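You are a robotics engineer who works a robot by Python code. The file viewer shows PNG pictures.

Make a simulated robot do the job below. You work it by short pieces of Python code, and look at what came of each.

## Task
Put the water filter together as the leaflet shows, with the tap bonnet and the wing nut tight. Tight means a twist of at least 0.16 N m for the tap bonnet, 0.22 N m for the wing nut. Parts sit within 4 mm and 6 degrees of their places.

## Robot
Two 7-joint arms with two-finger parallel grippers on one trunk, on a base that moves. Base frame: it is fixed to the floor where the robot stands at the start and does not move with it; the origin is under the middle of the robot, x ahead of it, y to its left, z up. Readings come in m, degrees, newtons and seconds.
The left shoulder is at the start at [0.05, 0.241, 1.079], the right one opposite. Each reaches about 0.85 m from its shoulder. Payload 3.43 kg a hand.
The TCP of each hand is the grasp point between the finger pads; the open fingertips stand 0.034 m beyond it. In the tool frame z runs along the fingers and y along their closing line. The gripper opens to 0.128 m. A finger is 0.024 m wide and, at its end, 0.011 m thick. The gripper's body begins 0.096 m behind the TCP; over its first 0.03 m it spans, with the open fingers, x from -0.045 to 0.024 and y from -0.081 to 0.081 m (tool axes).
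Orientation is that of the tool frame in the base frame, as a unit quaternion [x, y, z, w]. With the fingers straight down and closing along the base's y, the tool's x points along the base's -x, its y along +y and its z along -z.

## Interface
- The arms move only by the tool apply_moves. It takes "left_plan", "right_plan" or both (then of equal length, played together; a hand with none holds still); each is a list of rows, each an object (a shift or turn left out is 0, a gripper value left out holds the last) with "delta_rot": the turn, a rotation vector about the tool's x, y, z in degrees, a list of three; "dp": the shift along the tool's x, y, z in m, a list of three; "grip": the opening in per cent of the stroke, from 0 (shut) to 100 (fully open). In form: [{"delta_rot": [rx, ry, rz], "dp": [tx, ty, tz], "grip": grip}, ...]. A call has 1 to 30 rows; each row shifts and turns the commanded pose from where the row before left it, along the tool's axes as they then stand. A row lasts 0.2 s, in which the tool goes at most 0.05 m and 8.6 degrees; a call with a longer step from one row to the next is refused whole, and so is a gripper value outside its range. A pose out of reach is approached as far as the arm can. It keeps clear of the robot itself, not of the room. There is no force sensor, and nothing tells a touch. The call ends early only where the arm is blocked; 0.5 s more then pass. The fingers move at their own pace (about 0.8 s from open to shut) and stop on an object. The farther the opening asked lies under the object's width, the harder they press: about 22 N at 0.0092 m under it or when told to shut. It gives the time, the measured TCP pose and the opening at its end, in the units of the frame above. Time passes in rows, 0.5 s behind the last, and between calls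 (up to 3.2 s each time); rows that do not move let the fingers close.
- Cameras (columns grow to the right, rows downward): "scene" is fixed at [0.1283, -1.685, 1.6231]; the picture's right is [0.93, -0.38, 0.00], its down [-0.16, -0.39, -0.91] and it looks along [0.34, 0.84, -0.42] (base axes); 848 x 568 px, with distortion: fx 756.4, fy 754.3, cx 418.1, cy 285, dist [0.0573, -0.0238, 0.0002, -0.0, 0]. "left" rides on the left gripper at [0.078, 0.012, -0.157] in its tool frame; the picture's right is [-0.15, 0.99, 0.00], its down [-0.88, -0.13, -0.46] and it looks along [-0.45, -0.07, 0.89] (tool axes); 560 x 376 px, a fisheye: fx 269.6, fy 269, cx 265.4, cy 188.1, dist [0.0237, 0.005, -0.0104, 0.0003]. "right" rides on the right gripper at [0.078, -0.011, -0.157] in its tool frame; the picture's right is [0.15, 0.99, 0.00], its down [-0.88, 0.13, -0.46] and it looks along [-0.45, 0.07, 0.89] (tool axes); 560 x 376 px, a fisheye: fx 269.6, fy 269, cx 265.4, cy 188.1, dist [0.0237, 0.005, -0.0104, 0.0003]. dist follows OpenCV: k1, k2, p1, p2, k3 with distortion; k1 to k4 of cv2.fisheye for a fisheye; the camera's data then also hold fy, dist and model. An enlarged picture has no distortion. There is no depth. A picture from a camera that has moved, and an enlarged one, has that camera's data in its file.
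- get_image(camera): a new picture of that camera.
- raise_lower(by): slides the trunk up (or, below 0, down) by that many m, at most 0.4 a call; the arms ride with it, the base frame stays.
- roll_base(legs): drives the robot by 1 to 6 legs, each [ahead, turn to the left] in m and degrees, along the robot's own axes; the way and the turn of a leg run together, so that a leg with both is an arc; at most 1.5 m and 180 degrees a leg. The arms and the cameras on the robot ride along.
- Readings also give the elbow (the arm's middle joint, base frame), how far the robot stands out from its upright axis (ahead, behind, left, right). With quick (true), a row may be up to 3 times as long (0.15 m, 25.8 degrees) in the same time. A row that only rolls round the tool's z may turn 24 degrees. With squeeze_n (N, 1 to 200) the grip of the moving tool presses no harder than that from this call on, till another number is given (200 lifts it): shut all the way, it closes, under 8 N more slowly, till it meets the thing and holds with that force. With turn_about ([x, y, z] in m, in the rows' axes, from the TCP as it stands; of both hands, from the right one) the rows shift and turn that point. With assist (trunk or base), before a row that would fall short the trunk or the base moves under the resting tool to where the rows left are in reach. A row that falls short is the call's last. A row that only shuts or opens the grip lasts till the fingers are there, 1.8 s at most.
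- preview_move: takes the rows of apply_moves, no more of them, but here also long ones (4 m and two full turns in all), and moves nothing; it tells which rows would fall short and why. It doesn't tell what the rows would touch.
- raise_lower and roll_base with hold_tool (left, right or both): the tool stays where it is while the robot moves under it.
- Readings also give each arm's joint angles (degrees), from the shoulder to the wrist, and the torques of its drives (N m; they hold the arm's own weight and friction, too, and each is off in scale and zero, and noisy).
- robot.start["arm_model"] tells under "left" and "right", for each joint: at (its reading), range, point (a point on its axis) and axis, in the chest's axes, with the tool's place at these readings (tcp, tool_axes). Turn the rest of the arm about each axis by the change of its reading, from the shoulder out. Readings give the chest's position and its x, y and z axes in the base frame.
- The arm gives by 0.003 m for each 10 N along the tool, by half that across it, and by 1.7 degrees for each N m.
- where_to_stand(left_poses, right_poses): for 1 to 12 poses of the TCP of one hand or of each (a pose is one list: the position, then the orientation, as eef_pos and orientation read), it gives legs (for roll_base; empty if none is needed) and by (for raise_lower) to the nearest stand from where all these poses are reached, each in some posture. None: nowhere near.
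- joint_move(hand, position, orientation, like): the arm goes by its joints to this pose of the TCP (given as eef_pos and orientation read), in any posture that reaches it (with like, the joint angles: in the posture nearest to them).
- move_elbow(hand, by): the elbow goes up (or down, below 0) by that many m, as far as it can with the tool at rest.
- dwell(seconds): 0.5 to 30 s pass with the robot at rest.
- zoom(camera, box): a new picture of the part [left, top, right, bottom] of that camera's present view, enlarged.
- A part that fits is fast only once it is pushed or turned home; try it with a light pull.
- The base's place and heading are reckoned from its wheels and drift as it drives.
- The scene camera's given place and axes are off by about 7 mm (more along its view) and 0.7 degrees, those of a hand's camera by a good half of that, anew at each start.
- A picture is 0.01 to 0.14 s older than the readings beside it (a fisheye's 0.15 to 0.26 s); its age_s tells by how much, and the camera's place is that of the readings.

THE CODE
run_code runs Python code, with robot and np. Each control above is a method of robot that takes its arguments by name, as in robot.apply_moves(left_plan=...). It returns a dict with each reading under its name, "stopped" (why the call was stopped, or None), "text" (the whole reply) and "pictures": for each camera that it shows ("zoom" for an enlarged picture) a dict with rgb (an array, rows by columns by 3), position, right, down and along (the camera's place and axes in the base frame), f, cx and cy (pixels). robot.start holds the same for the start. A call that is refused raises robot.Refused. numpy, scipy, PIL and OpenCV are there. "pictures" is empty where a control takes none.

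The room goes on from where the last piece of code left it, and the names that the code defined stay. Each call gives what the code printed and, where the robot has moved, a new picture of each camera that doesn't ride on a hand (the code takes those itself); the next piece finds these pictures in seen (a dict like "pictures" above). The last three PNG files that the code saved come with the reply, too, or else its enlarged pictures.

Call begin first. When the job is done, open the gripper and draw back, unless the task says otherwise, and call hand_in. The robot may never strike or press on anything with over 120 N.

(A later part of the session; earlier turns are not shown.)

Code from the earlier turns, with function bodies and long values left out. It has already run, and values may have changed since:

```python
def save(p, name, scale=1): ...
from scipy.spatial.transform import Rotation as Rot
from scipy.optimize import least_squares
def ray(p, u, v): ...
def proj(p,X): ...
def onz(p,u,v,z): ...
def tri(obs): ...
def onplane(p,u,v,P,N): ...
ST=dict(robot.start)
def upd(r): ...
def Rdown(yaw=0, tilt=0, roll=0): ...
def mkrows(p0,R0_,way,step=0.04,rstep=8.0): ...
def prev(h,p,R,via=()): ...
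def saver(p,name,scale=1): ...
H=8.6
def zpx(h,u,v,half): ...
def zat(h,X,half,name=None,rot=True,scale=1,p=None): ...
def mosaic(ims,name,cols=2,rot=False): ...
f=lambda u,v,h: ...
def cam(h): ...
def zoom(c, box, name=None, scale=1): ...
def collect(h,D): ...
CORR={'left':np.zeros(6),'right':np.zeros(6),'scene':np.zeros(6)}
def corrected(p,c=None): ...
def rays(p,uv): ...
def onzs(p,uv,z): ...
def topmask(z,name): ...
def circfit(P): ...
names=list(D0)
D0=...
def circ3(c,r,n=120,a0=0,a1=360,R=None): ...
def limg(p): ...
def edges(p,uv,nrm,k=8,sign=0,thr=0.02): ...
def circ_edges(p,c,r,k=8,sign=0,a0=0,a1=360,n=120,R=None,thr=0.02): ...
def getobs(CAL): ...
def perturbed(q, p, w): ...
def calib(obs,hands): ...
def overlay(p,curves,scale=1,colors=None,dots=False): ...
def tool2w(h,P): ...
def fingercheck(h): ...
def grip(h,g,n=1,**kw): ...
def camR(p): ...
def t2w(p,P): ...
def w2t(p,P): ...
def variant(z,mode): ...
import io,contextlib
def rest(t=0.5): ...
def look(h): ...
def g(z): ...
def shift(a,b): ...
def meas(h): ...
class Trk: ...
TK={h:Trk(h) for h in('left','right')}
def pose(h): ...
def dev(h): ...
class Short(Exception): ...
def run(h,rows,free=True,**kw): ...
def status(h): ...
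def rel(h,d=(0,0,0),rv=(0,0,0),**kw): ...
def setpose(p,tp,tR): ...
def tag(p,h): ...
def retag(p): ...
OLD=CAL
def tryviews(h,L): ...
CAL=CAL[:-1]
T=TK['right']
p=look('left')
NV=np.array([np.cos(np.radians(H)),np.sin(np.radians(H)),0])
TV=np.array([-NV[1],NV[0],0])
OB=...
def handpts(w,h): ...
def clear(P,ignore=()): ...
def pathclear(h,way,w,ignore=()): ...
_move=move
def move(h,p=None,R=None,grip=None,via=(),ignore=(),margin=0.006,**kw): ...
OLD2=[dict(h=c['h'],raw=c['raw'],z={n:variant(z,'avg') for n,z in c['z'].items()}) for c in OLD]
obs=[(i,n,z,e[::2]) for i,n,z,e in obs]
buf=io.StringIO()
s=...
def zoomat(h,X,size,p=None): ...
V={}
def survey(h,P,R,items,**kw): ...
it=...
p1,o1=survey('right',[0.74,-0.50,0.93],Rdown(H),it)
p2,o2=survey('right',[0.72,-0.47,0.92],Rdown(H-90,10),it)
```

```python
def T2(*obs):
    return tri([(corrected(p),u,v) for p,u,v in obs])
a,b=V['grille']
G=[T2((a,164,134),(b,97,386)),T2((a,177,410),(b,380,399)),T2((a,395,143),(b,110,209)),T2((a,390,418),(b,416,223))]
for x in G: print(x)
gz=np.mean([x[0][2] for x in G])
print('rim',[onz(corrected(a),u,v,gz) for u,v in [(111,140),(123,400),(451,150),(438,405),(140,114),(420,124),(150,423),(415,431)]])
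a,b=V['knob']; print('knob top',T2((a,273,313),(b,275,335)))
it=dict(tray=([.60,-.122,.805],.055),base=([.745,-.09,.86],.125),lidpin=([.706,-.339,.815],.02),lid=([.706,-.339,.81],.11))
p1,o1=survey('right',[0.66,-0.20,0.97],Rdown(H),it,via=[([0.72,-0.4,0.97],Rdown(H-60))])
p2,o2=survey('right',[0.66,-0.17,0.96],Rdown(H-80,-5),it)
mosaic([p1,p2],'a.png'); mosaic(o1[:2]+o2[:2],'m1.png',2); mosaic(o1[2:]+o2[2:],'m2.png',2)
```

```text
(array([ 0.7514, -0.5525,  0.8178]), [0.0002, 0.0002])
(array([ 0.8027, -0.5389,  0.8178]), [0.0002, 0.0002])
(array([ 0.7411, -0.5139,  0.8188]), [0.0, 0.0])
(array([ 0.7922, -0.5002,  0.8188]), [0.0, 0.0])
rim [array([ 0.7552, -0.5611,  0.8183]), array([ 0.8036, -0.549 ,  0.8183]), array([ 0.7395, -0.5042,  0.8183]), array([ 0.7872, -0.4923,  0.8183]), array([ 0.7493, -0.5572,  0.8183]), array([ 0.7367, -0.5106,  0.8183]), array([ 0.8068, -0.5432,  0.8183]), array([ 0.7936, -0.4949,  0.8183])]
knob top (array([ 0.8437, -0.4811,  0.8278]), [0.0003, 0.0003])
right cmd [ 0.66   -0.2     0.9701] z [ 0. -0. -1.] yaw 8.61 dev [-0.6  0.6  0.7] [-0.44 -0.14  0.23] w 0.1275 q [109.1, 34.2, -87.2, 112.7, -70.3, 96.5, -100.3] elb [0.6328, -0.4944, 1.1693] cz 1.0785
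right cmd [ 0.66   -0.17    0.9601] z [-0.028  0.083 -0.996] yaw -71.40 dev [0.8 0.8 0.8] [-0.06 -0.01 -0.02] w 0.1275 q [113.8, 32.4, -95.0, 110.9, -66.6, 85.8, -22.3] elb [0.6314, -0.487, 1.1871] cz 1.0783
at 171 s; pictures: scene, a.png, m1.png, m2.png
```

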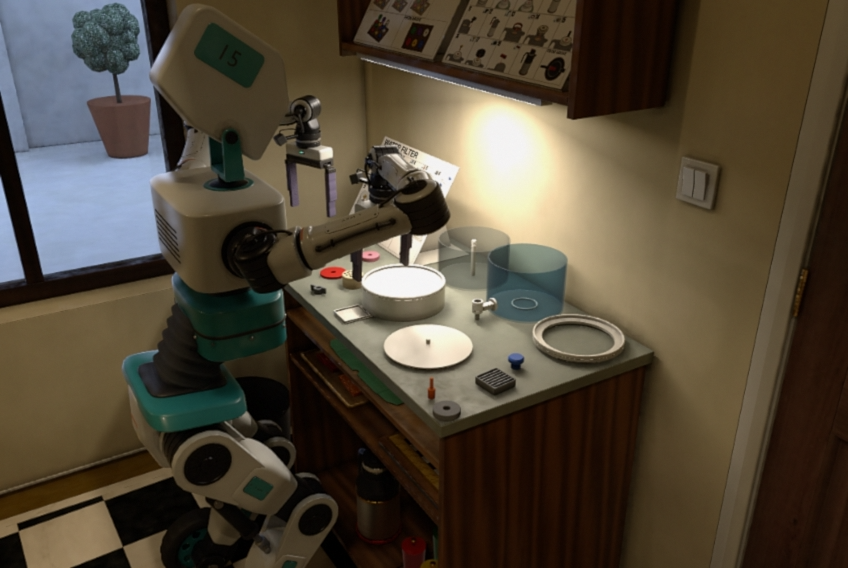

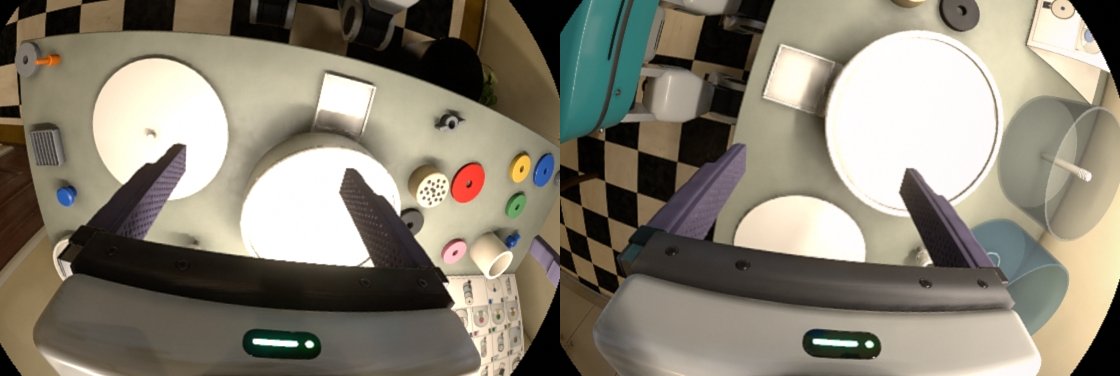

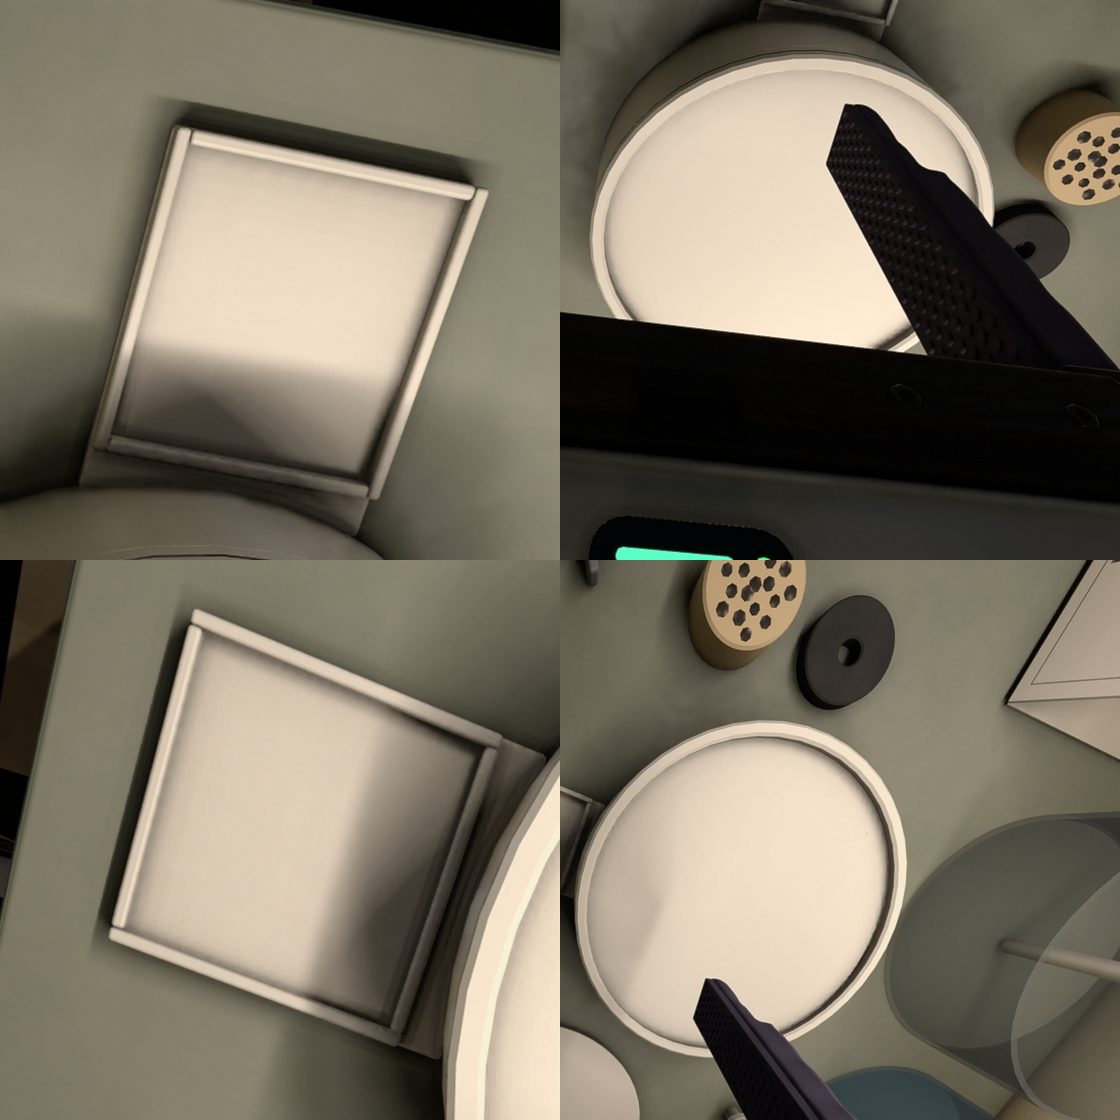

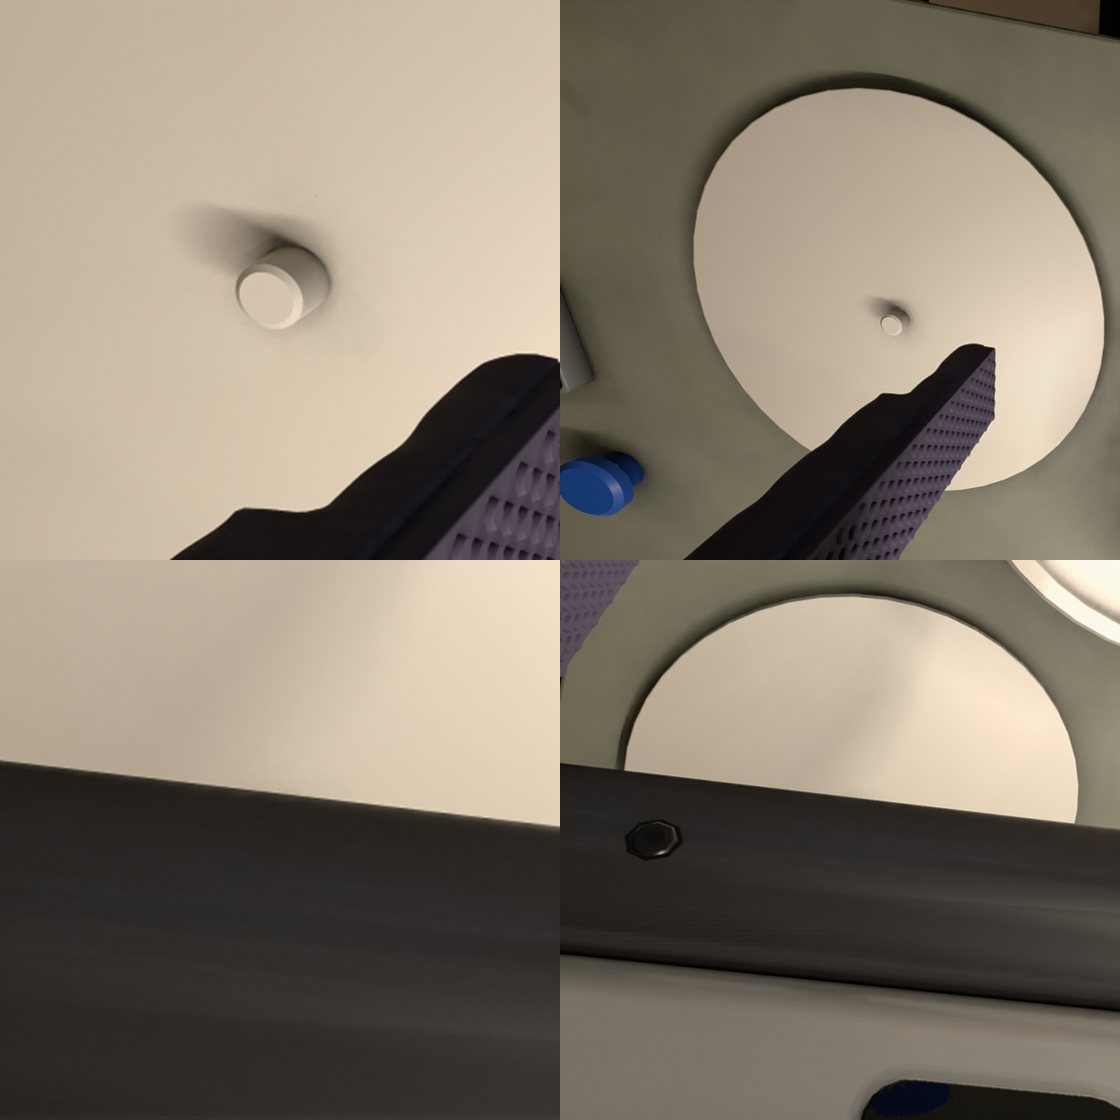

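```python
a,b=V['tray']
TC=[T2((a,174,127),(b,110,378)),T2((a,488,190),(b,194,50)),T2((a,380,499),(b,501,176)),T2((a,93,448),(b,398,486))]
for x in TC: print(x)
TC=np.array([x[0] for x in TC]); print('tray c',TC.mean(0),[np.linalg.norm(TC[i]-TC[i-1]).round(4) for i in range(4)],[np.degrees(np.arctan2(*(TC[i]-TC[i-1])[[1,0]])).round(2) for i in range(4)])
def fitcirc(ps,c,r,ks=(10,5,3),sign=0,fixz=False,fixr=False,arcs=None,fs=0.0003,verbose=True,thr=0.02):
    x=np.r_[c,r].astype(float); free=[0,1]+([] if fixz else [2])+([] if fixr else [3])
    for k in ks:
        E=[]
        for i,p in enumerate(ps):
            ar=(arcs[i] if arcs and arcs[i] else [(0,360)])
            E.append(np.vstack([circ_edges(p,x[:3],x[3],k,sign,a0,a1,n=max(8,int((a1-a0)/3)),thr=thr) for a0,a1 in ar]))
        Q=[corrected(p) for p in ps]
        def f(y):
            xx=x.copy(); xx[free]=y; o=[]
            for q,e in zip(Q,E):
                if len(e): P=onzs(q,e,xx[2]); o.append(np.hypot(P[:,0]-xx[0],P[:,1]-xx[1])-xx[3])
            return np.concatenate(o)
        s_=least_squares(f,x[free],loss='cauchy',f_scale=fs,x_scale=0.001); x[free]=s_.x
    if verbose: print('circle',x,'n',[len(e) for e in E],'inl',(np.abs(s_.fun)<fs).mean().round(2),'med mm',(np.median(np.abs(s_.fun))*1000).round(2))
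    return x
def circpts(obs,z0,fixz=False):
    # obs: list of (picture, [(u,v),...]) hand-picked on one circle
    P=np.vstack([onzs(corrected(p),uv,z0) for p,uv in obs]); c,_=circfit(P)
    def f(x):
        z=z0 if fixz else x[3]
        P=np.vstack([onzs(corrected(p),uv,z) for p,uv in obs]); return np.hypot(P[:,0]-x[0],P[:,1]-x[1])-x[2]
    s_=least_squares(f,np.r_[c] if fixz else np.r_[c,z0],x_scale=0.001); x=s_.x
    print('pts circle',np.array([x[0],x[1],z0 if fixz else x[3],x[2]]),'res mm',(np.abs(s_.fun).max()*1000).round(2))
    return np.array([x[0],x[1],z0 if fixz else x[3],x[2]])
a,b=V['base']
c0=circpts([(a,[(30,237),(52,315),(240,57),(433,195),(100,110)]),(b,[(15,330),(200,161),(346,300),(180,495),(60,440)])],0.86)
BASE=fitcirc([a,b],c0[:3],c0[3],ks=(4,3))
ims=[overlay(p,[circ3(BASE[:3],BASE[3]),circ3(BASE[:3],BASE[3]-.005),circ3(BASE[:3]-[0,0,.008],BASE[3]-.005)],2) for p in (a,b)]
mosaic(ims,'m1.png')
LID=fitcirc(V['lid'],[.706,-.339,.81],.088,ks=(15,6,3))
print(T2((V['lidpin'][0],324,312),(V['lidpin'][2],267,297)))
```

```text
(array([ 0.5712, -0.1537,  0.808 ]), [0.0006, 0.0006])
(array([ 0.5633, -0.0876,  0.8118]), [0.0003, 0.0003])
(array([ 0.6288, -0.0796,  0.8127]), [0.0003, 0.0003])
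(array([ 0.6377, -0.1454,  0.8094]), [0.0005, 0.0005])
tray c [ 0.6002 -0.1166  0.8105] [np.float64(0.067), np.float64(0.0667), np.float64(0.066), np.float64(0.0665)] [np.float64(-172.85), np.float64(96.82), np.float64(7.01), np.float64(-82.3)]
pts circle [ 0.7444 -0.0965  0.8572  0.1036] res mm 6.41
circle [ 0.7399 -0.0988  0.8638  0.1019] n [71, 106] inl 0.56 med mm 0.26
circle [ 0.7102 -0.3452  0.8156  0.0837] n [13, 0, 29, 19] inl 0.26 med mm 0.59
(array([ 0.7052, -0.3369,  0.826 ]), [0.0006, 0.0006])
at 171 s; pictures: none, as the robot has not moved
```

View /workdir/runs/start0/m1.png

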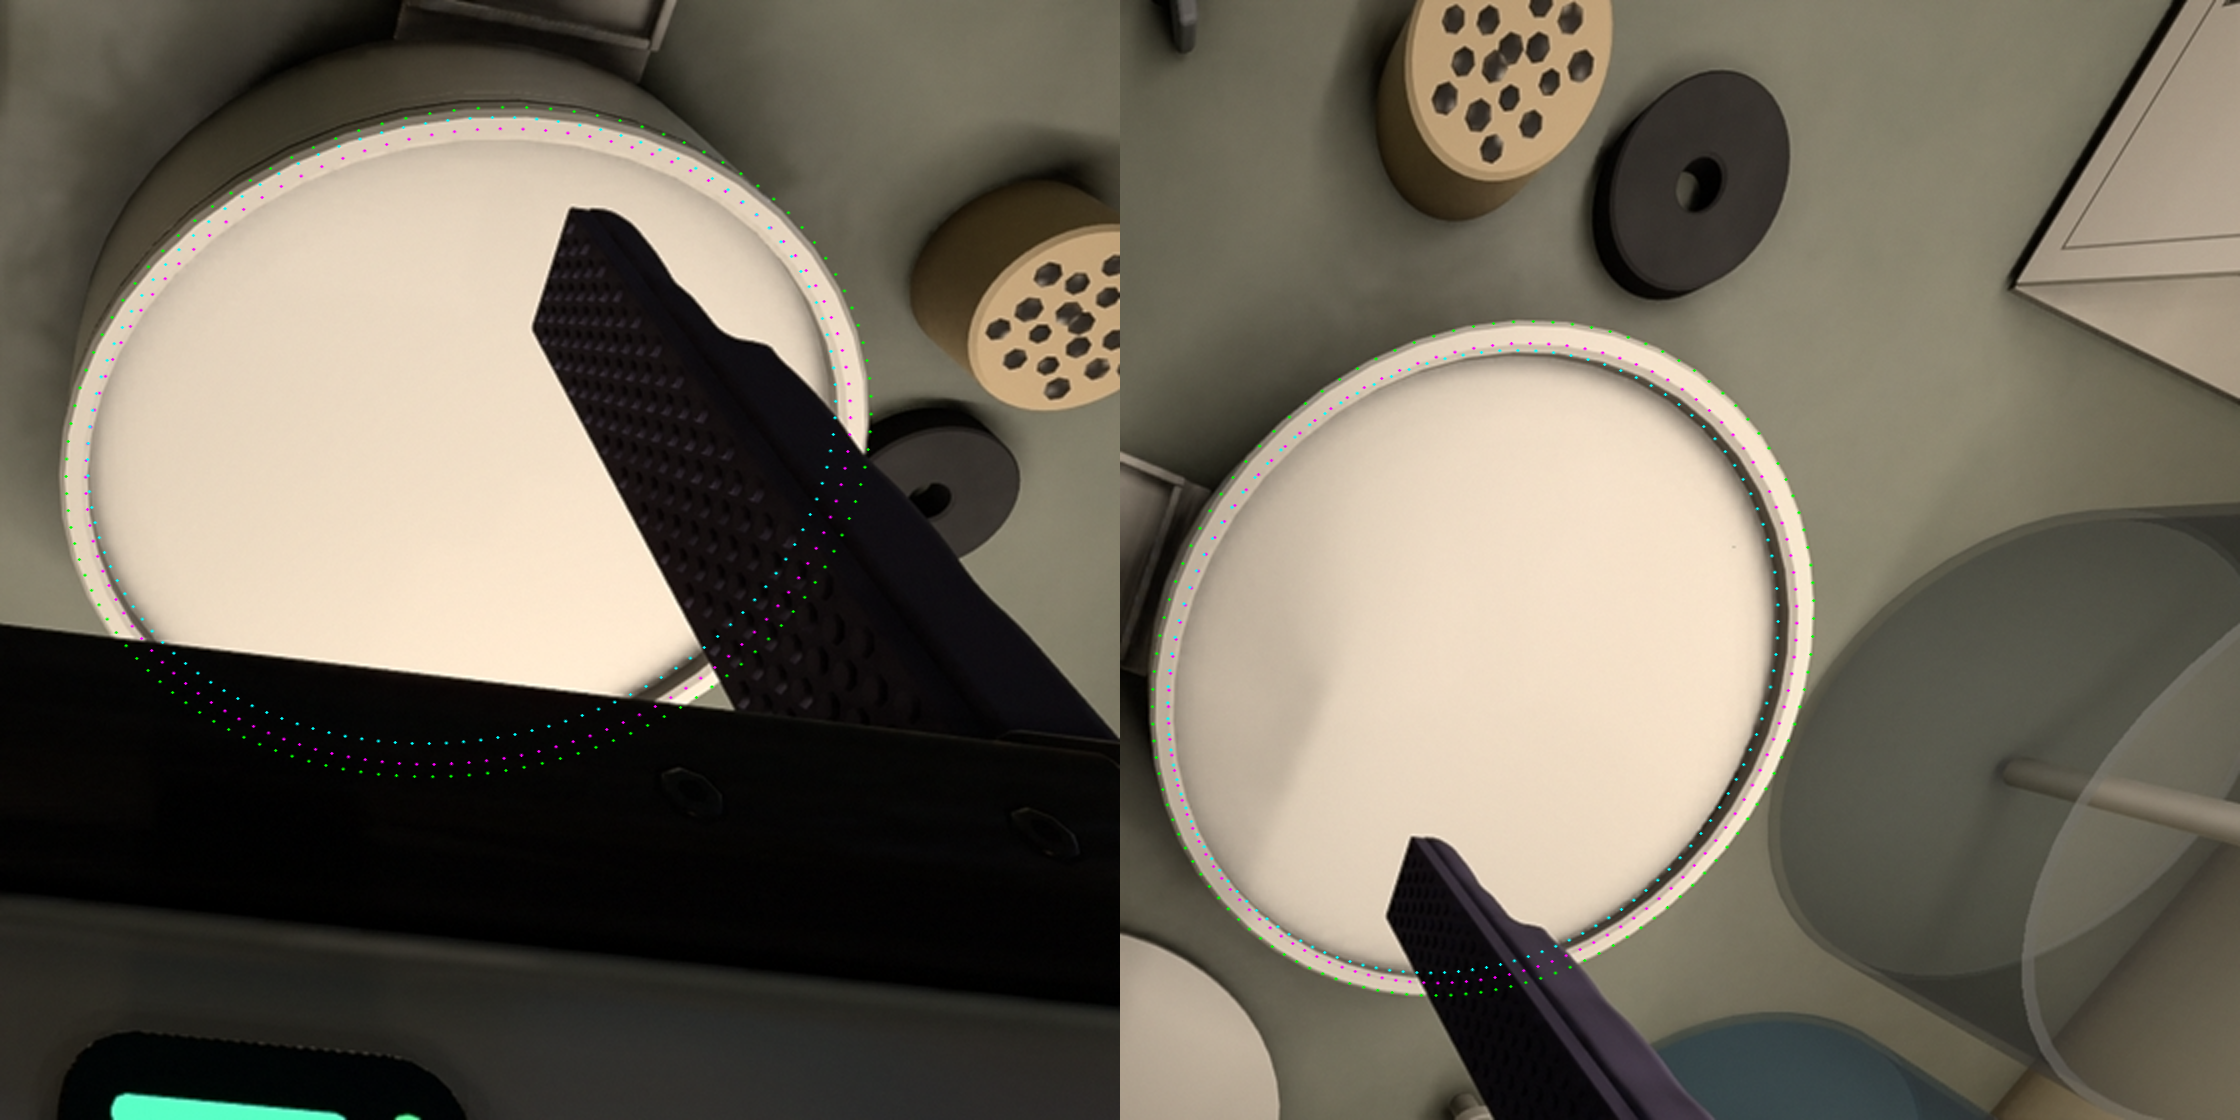

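```python
def rect(c,yaw,a,b=None):
    b=b or a; R=Rot.from_euler('z',yaw,degrees=True)
    return np.array(c)+R.apply(np.array([[-a,-b,0],[a,-b,0],[a,b,0],[-a,b,0],[-a,-b,0]])/2)
OB['base']=[.740,-.098,.103,.8,.87,0]; OB['lid']=[.705,-.337,.095,.8,.816,0]; OB['lidpin']=[.705,-.337,.005,.8,.827,0]; OB['knob']=[.8437,-.481,.017,.8,.829,0]
GC=np.array([0.7719,-0.5264,0.8183]); GY=14.9
move('right',[GC[0],GC[1],0.875],Rdown(GY),via=[([0.72,-0.4,0.97],Rdown(H))],grip=62)
p=look('right'); z=zoomat('right',GC,.05,p)
mosaic([overlay(z,[rect(GC,GY,.059)],1.5)],'m1.png',1)
```

```text
right cmd [ 0.7721 -0.5264  0.875 ] z [ 0. -0. -1.] yaw 14.91 dev [ 1.4 -0.  -0.3] [-0.34 -0.04  0.03] w 0.0795 q [97.2, 75.2, -93.8, 95.7, -88.2, 93.1, -165.7] elb [0.4975, -0.6558, 1.0946] cz 1.0843
at 175 s; pictures: scene, m1.png
```

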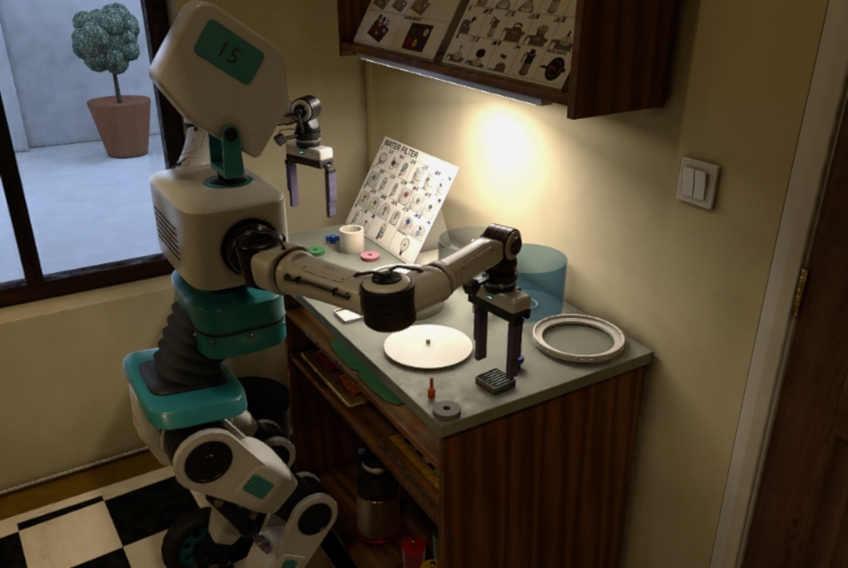

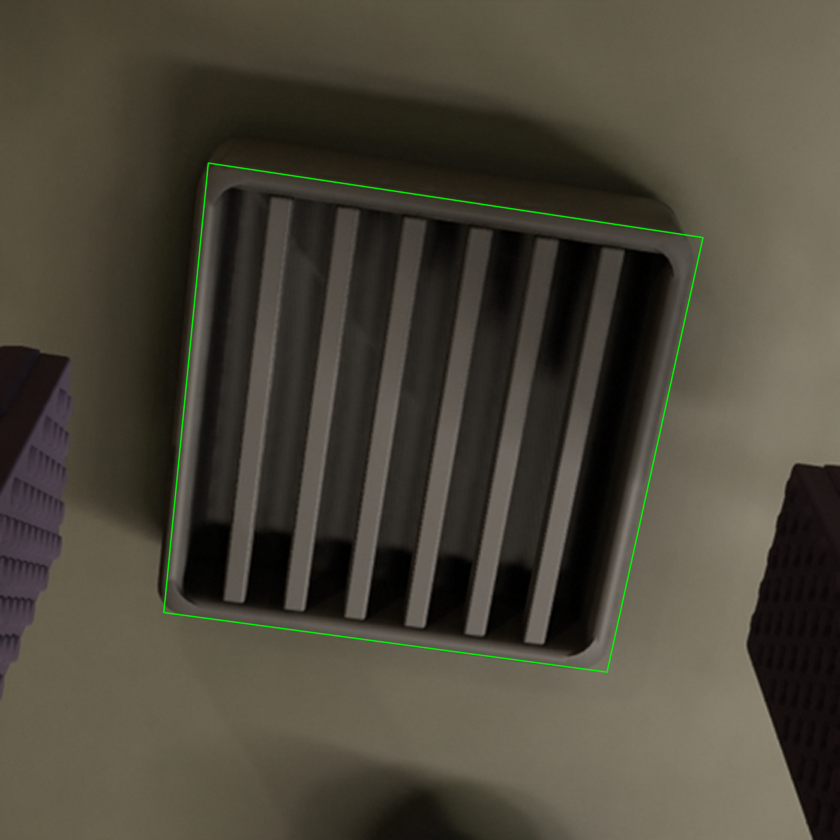

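```python
GC=GC+Rot.from_euler('z',GY,degrees=True).apply([0,-0.0009,0])
move('right',[GC[0],GC[1],0.8445],ignore=['grille'],step=0.015)
print(grip('right',0)); rest(); status('right')
p=cam('right'); z0=zoomat('right',GC,.05,p)
rel('right',[0,0,0.05],ignore=['grille'],step=0.02); OB.pop('grille')
p=look('right'); Gt=w2t(z0,GC); z=zoomat('right',t2w(p,Gt),.05,p); print(Gt)
mosaic([overlay(z0,[rect(GC,GY,.060)],1.4),overlay(z,[rect(t2w(z,Gt),GY,.060)],1.4)],'m1.png',2)
```

```text
!! right [0.8 0.4 5.6] [ 0.27 -0.2   0.38] []
Traceback (most recent call last):
  File "code32", line 2, in <module>
    move('right',[GC[0],GC[1],0.8445],ignore=['grille'],step=0.015)
    ~~~~^^^^^^^^^^^^^^^^^^^^^^^^^^^^^^^^^^^^^^^^^^^^^^^^^^^^^^^^^^^
  File "code27", line 46, in move
    return _move(h,p,R,grip=grip,via=via,**kw)
  File "code25", line 48, in move
    r=run(h,rows,free=free,**kw)
  File "code25", line 31, in run
    print('!!',h,d,a,[x for x in r['text'].split('\n') if 'short' in x or 'stopped' in x]); T.reset(); raise Short()
                                                                                                       ^^^^^^^^^^^^^
Short
at 176 s; pictures: scene
```

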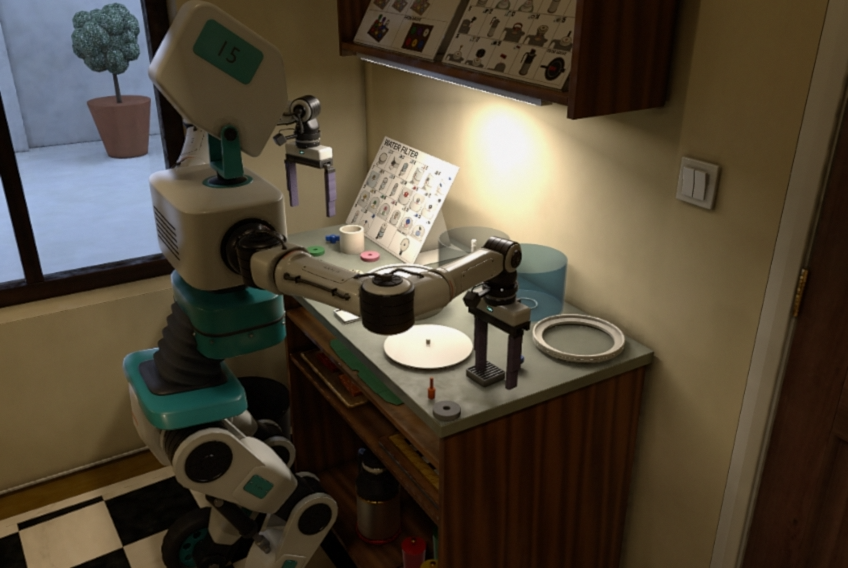

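```python
status('right'); print(GC)
p=cam('right'); z=zoomat('right',GC,.08,p)
zs=zoom('scene',[440,330,560,410])
mosaic([z,zs,p],'m1.png',2)
```

```text
right cmd [ 0.7729 -0.5269  0.8501] z [ 0.003  0.004 -1.   ] yaw 15.29 dev [0. 0. 0.] [0. 0. 0.] w 0.0794 q [94.0, 75.4, -94.6, 95.2, -88.7, 89.1, -166.6] elb [0.4988, -0.655, 1.0868] cz 1.0835
[ 0.7721 -0.5273  0.8183]
at 176 s; pictures: m1.png
```

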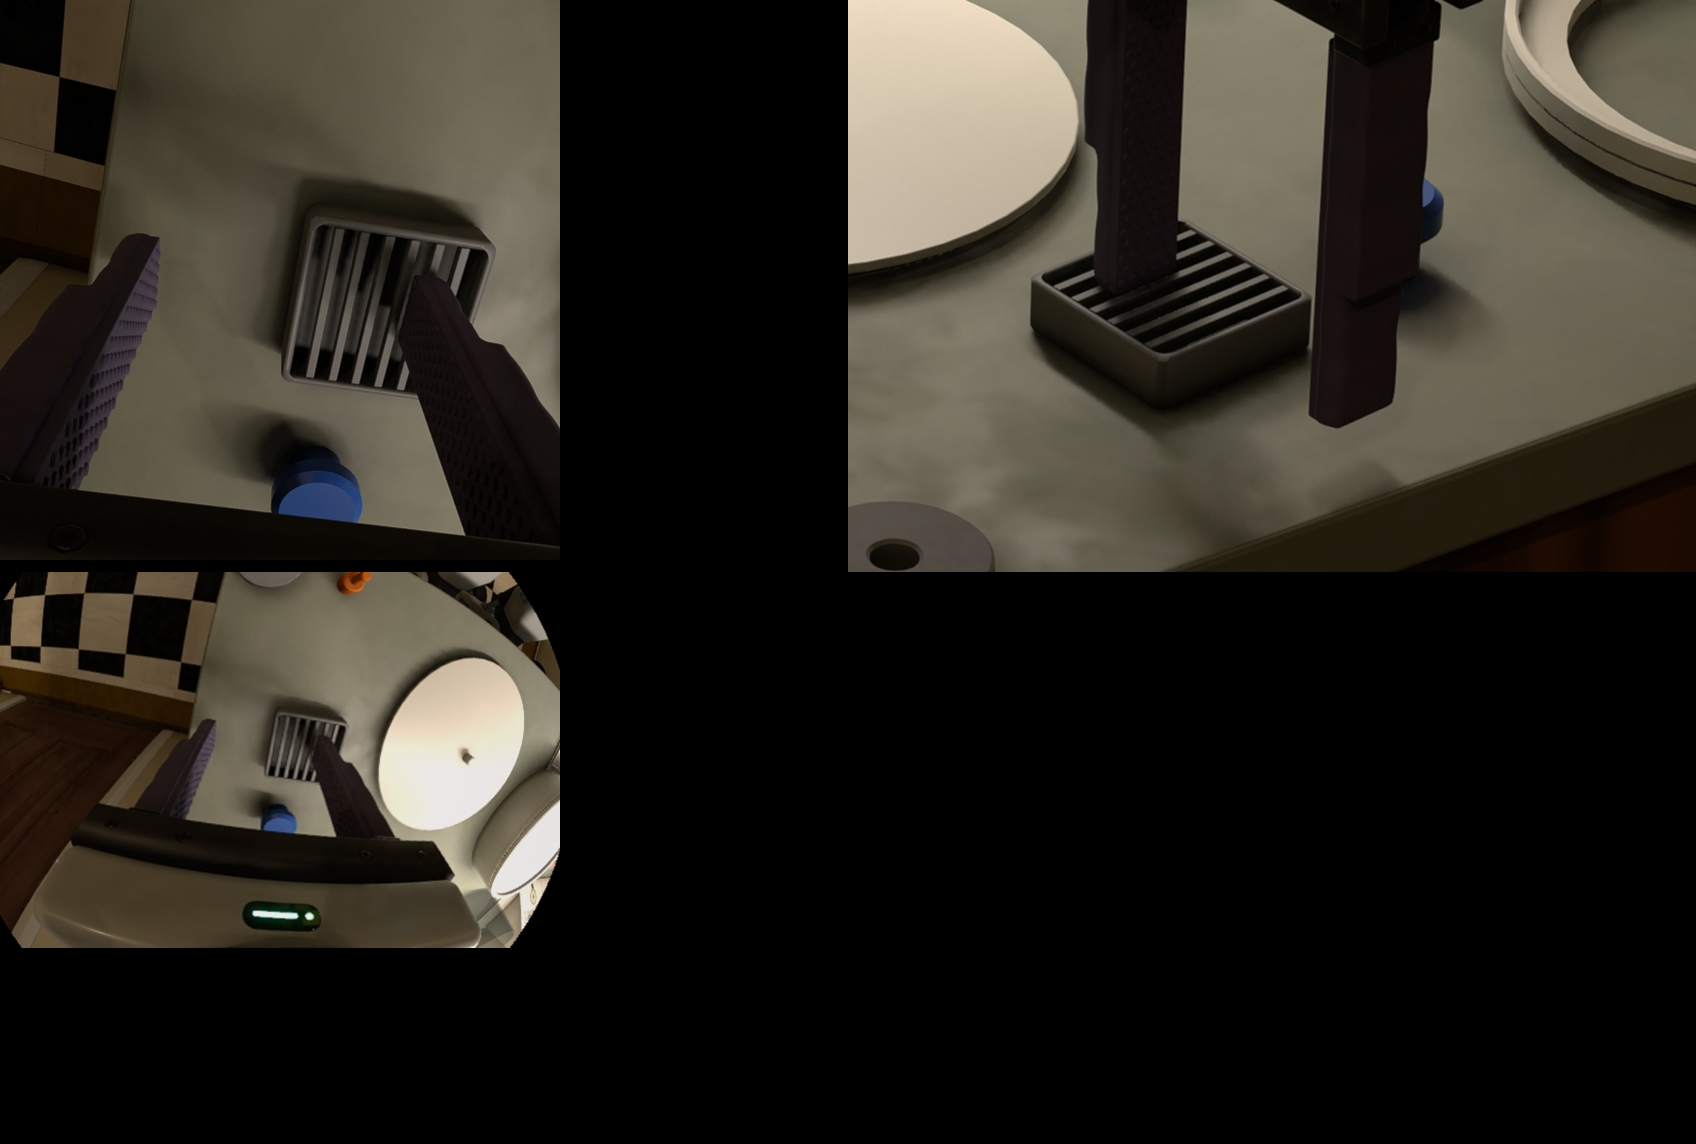

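```python
def prime(h,p,R,n=10):
    T=TK[h]; T.reset(p,R)
    for i in range(n-1): T.log.append(T.log[0])
prime('right',[GC[0],GC[1],0.8445],Rdown(GY))
def run(h,rows,free=True,**kw):
    r=None; T=TK[h]
    for i in range(0,len(rows),30):
        r=upd(robot.apply_moves(**{h+'_plan':rows[i:i+30]},**kw)); T.step(rows[i:i+30])
        d,a=dev(h)
        if r.get('stopped') or 'short' in r['text']:
            print('!!',h,d,a,[x for x in r['text'].split('\n') if 'short' in x or 'stopped' in x]); T.reset(); raise Short()
        if free and (np.linalg.norm(d)>4 or np.linalg.norm(a)>1.5):
            print('!! contact?',h,d,a); T.free=False; raise Short()
    if free and any(np.linalg.norm(x.get('dp',[0,0,0]))>0.0021 for x in rows): T.add(*meas(h))
    T.free=free
    return r
OB['grille']=[0.765,-0.495,.04,.8,.818,0]
rel('right',[0,0,0.035],ignore=['grille'],step=0.015)
move('right',[0.765,-0.495,0.88])
p=look('right'); z=zoomat('right',[0.765,-0.495,0.818],.05,p); save(z,'m1.png',1.5)
```

```text
right cmd [ 0.7722 -0.5273  0.8794] z [ 0. -0. -1.] yaw 14.91 dev [ 0.8 -0.2 -0.5] [-0.43 -0.06  0.15] w 0.0795 q [96.5, 75.1, -92.3, 95.4, -88.2, 94.0, -165.9] elb [0.501, -0.6537, 1.0966] cz 1.084
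right cmd [ 0.7651 -0.495   0.88  ] z [ 0.    -0.001 -1.   ] yaw 14.91 dev [0.9 0.4 0.5] [-0.3  -0.04  0.03] w 0.0795 q [96.2, 73.4, -91.6, 99.9, -87.9, 94.2, -159.7] elb [0.5102, -0.649, 1.0957] cz 1.084
at 178 s; pictures: scene, m1.png
```

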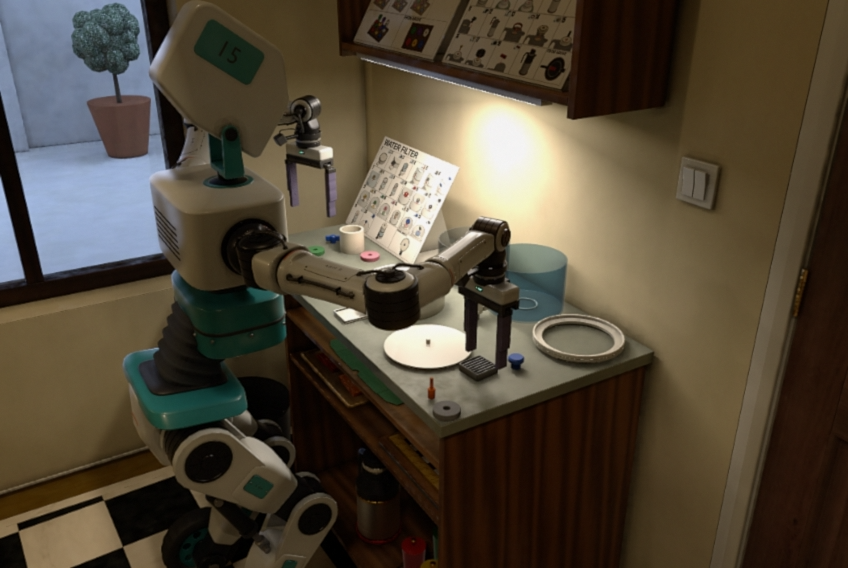

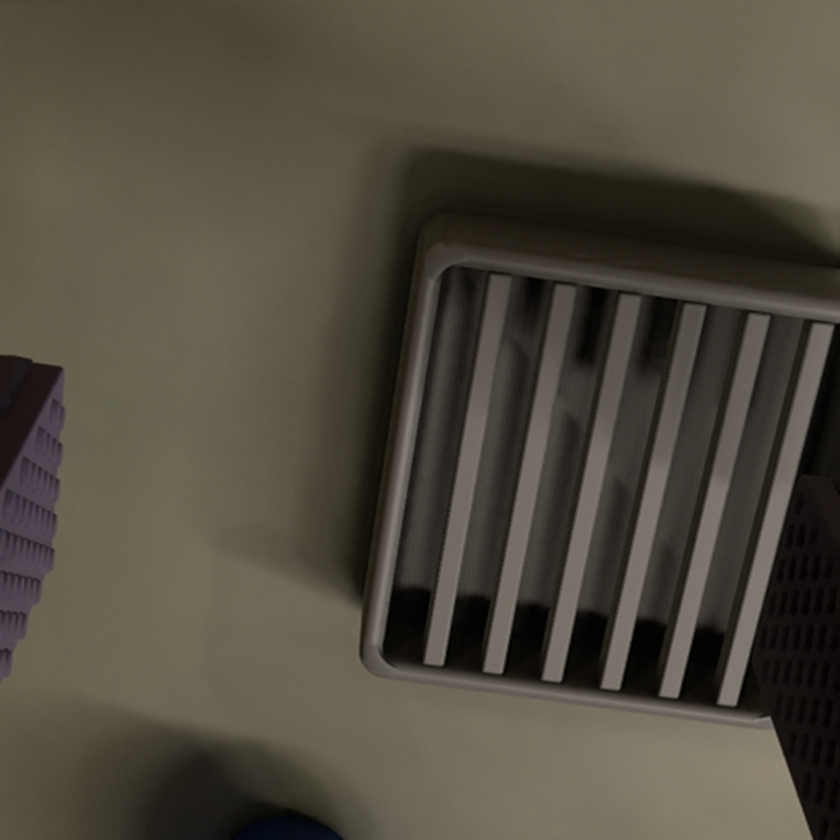

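```python
def grillepose(z,pts,zz=0.8180):
    P=onzs(corrected(z),pts,zz); c=P.mean(0); d=(P[1]-P[0])+(P[3]-P[2]); return c,np.degrees(np.arctan2(d[1],d[0]))
pts=np.array([(501,275),(434,665),(823,323),(727,705)])/1.5
GC,GY=grillepose(z,pts); print(GC,GY)
rest(3)
move('right',[GC[0],GC[1],0.875],Rdown(GY),grip=58)
p=look('right'); z=zoomat('right',GC,.05,p); rest(2); z2=zoomat('right',GC,.05,p)
LID=fitcirc([V['lid'][0],V['lid'][2]],[.705,-.337,.815],.094,ks=(15,6,3))
mosaic([overlay(z,[rect(GC,GY,.060)],1.4),overlay(z2,[rect(GC,GY,.060)],1.4)],'m1.png',2)
```

```text
[ 0.7637 -0.4678  0.818 ] 14.978742913543257
right cmd [ 0.7637 -0.4677  0.875 ] z [-0. -0. -1.] yaw 14.98 dev [1.2 1.5 0.1] [-0.22  0.08  0.08] w 0.0746 q [95.1, 70.8, -91.4, 101.9, -87.9, 93.3, -155.1] elb [0.522, -0.6432, 1.0938] cz 1.084
circle [ 0.7047 -0.337   0.8099  0.0978] n [97, 112] inl 0.63 med mm 0.19
at 184 s; pictures: scene, m1.png
```

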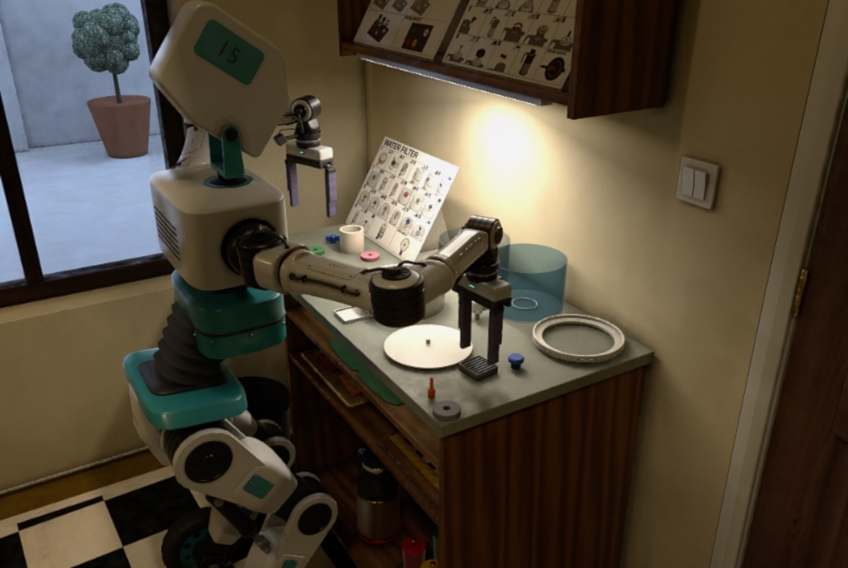

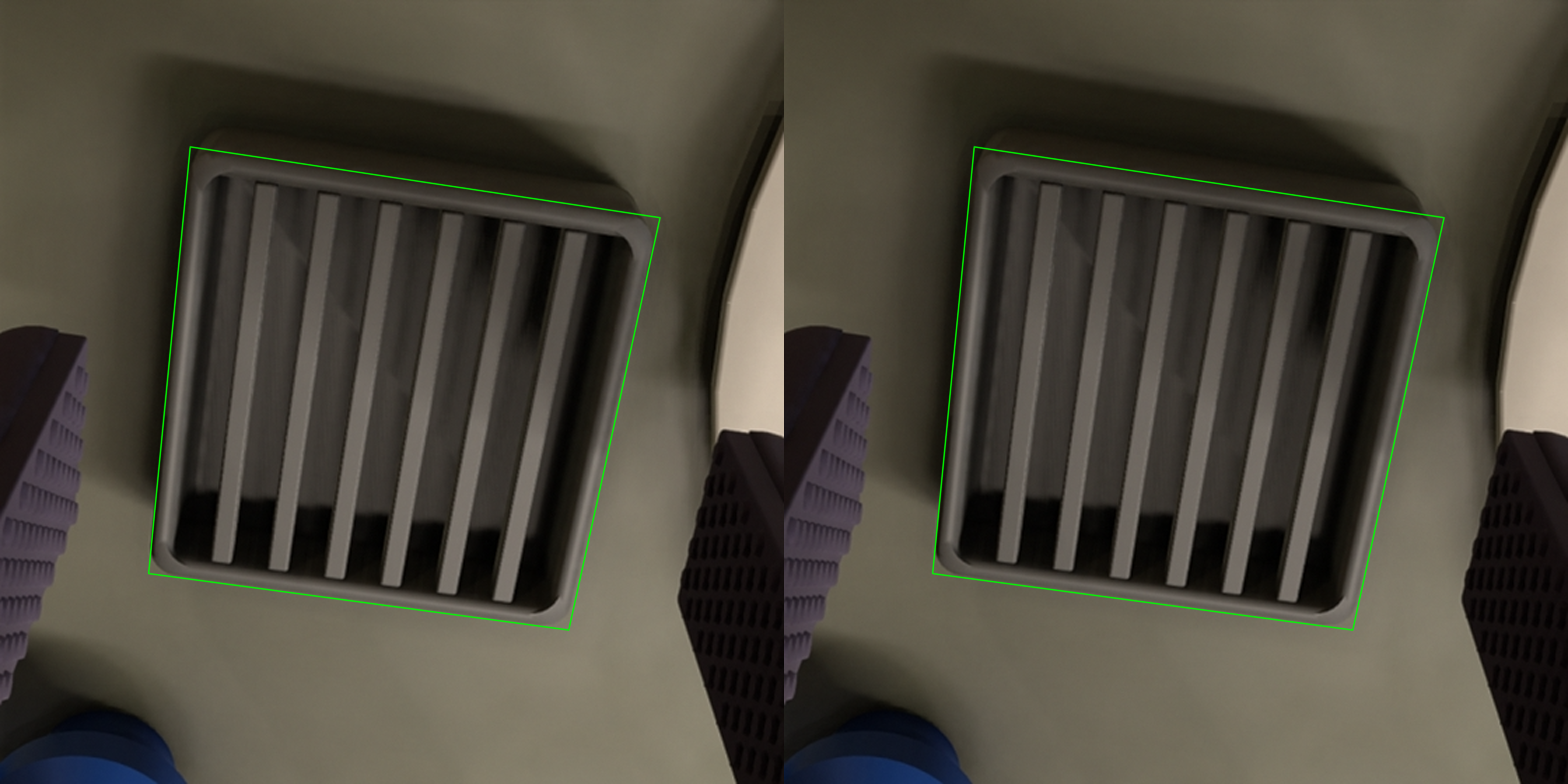

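```python
OB['lid']=[.7047,-.337,.098,.8,.812,0]; OB['grille']=[GC[0],GC[1],.04,.8,.818,0]
grip('right',52)
move('right',[GC[0],GC[1],0.8555],ignore=['grille','lid'],step=0.015)
move('right',[GC[0],GC[1],0.8445],ignore=['grille','lid'],step=0.006)
print(grip('right',0)); rest(); status('right')
p=cam('right'); z0=zoomat('right',GC,.05,p)
rel('right',[0,0,0.05],ignore=['grille','lid'],step=0.02); OB.pop('grille')
p=look('right'); Gt=w2t(z0,GC); z=zoomat('right',t2w(p,Gt),.05,p); print(Gt)
mosaic([overlay(z0,[rect(GC,GY,.060)],1.4),overlay(z,[rect(t2w(z,Gt),GY,.060)],1.4)],'m1.png',2)
```

```text
right cmd [ 0.7637 -0.4678  0.8555] z [-0.    -0.001 -1.   ] yaw 14.99 dev [1.4 0.5 0.4] [-0.21  0.18  0.08] w 0.0666 q [92.9, 71.1, -92.2, 102.0, -89.1, 90.6, -155.3] elb [0.521, -0.6425, 1.089] cz 1.084
right cmd [ 0.7638 -0.4678  0.8445] z [-0.    -0.001 -1.   ] yaw 14.99 dev [ 1.9 -0.1  0. ] [-0.18  0.06  0.07] w 0.0666 q [91.7, 71.1, -92.6, 102.0, -89.9, 89.1, -155.3] elb [0.5224, -0.6446, 1.0837] cz 1.084
0.0586
right cmd [ 0.7638 -0.4678  0.8445] z [-0.    -0.001 -1.   ] yaw 14.99 dev [ 1.8 -0.3 -0.1] [ 0.06 -0.02 -0.06] w 0.0586 q [91.6, 71.4, -92.5, 102.1, -89.8, 88.8, -155.5] elb [0.5211, -0.6452, 1.0875] cz 1.084
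right cmd [ 0.7638 -0.4679  0.8946] z [-0.    -0.001 -1.   ] yaw 14.98 dev [ 1.4 -0.7  0.5] [ 0.04 -0.02 -0.05] w 0.0586 q [95.8, 71.1, -89.3, 101.6, -87.0, 95.6, -155.6] elb [0.5221, -0.6449, 1.1032] cz 1.0894
[0.     0.0001 0.0265]
at 189 s; pictures: scene, m1.png
```

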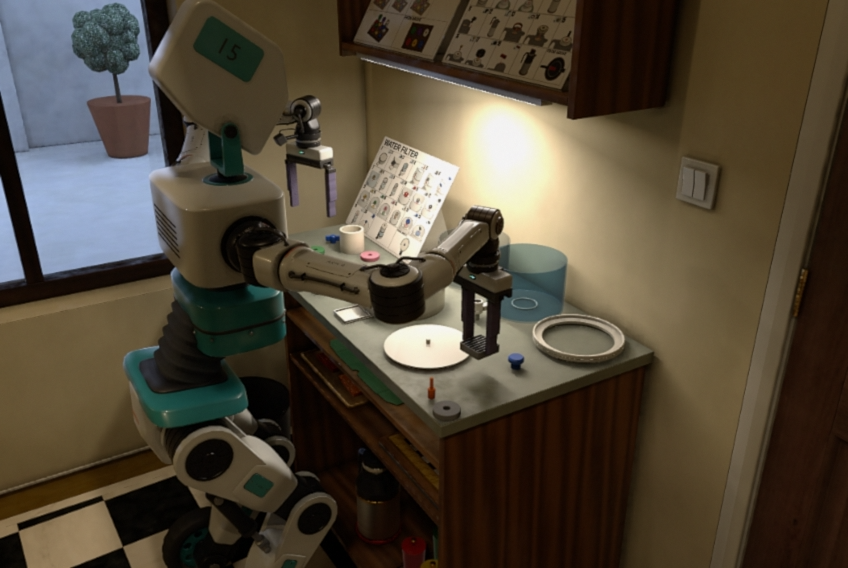

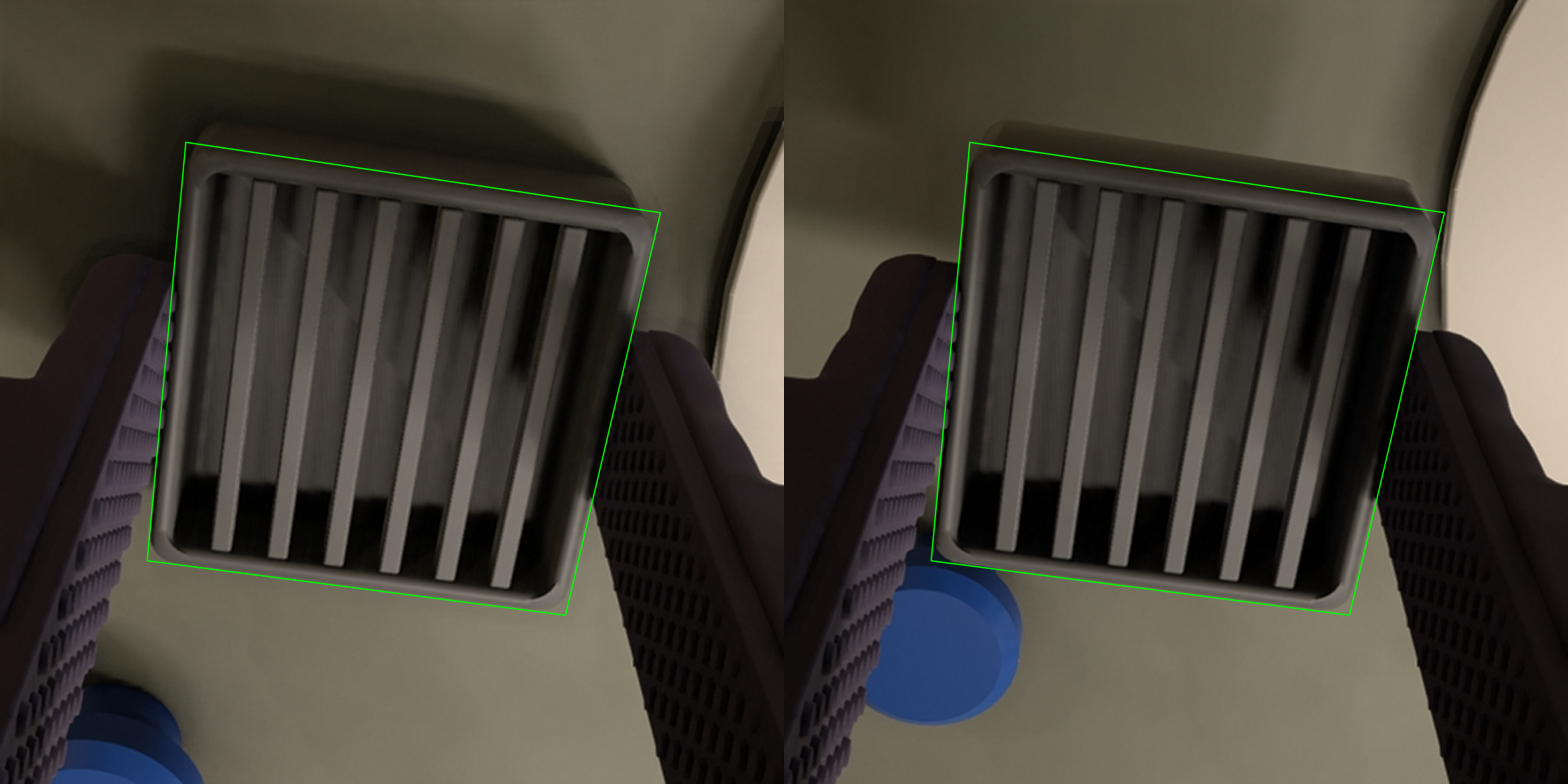

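```python
TRAY=np.array([0.6002,-0.1166,0.809]); TY=7.2
move('right',[TRAY[0],TRAY[1],0.92],Rdown(TY),via=[([0.74,-0.45,0.92],Rdown(GY)),([0.60,-0.25,0.92],Rdown(TY))])
p=look('right'); za=zoomat('right',TRAY,.055,p)
move('right',[TRAY[0],TRAY[1],0.868])
p=look('right'); zb=zoomat('right',TRAY+[0,0,.01],.055,p)
mosaic([overlay(z,[rect(TRAY,TY,.0665),rect(t2w(z,Gt),TY,.059),rect(t2w(z,Gt+[0,0,.018]),TY,.059)],1.4) for z in (za,zb)],'m1.png',2)
```

```text
right cmd [ 0.6002 -0.1165  0.92  ] z [-0. -0. -1.] yaw 7.20 dev [ 0.5  1.  -0.4] [0.11 0.12 0.25] w 0.0586 q [102.1, 18.3, -87.3, 114.6, -76.8, 91.0, -82.0] elb [0.6648, -0.4093, 1.1443] cz 1.0818
right cmd [ 0.6002 -0.1166  0.868 ] z [-0. -0. -1.] yaw 7.21 dev [ 0.1  0.5 -0.4] [0.12 0.   0.24] w 0.0586 q [96.9, 18.4, -92.3, 116.3, -84.2, 86.9, -81.1] elb [0.6683, -0.4103, 1.1165] cz 1.0819
at 194 s; pictures: scene, m1.png
```

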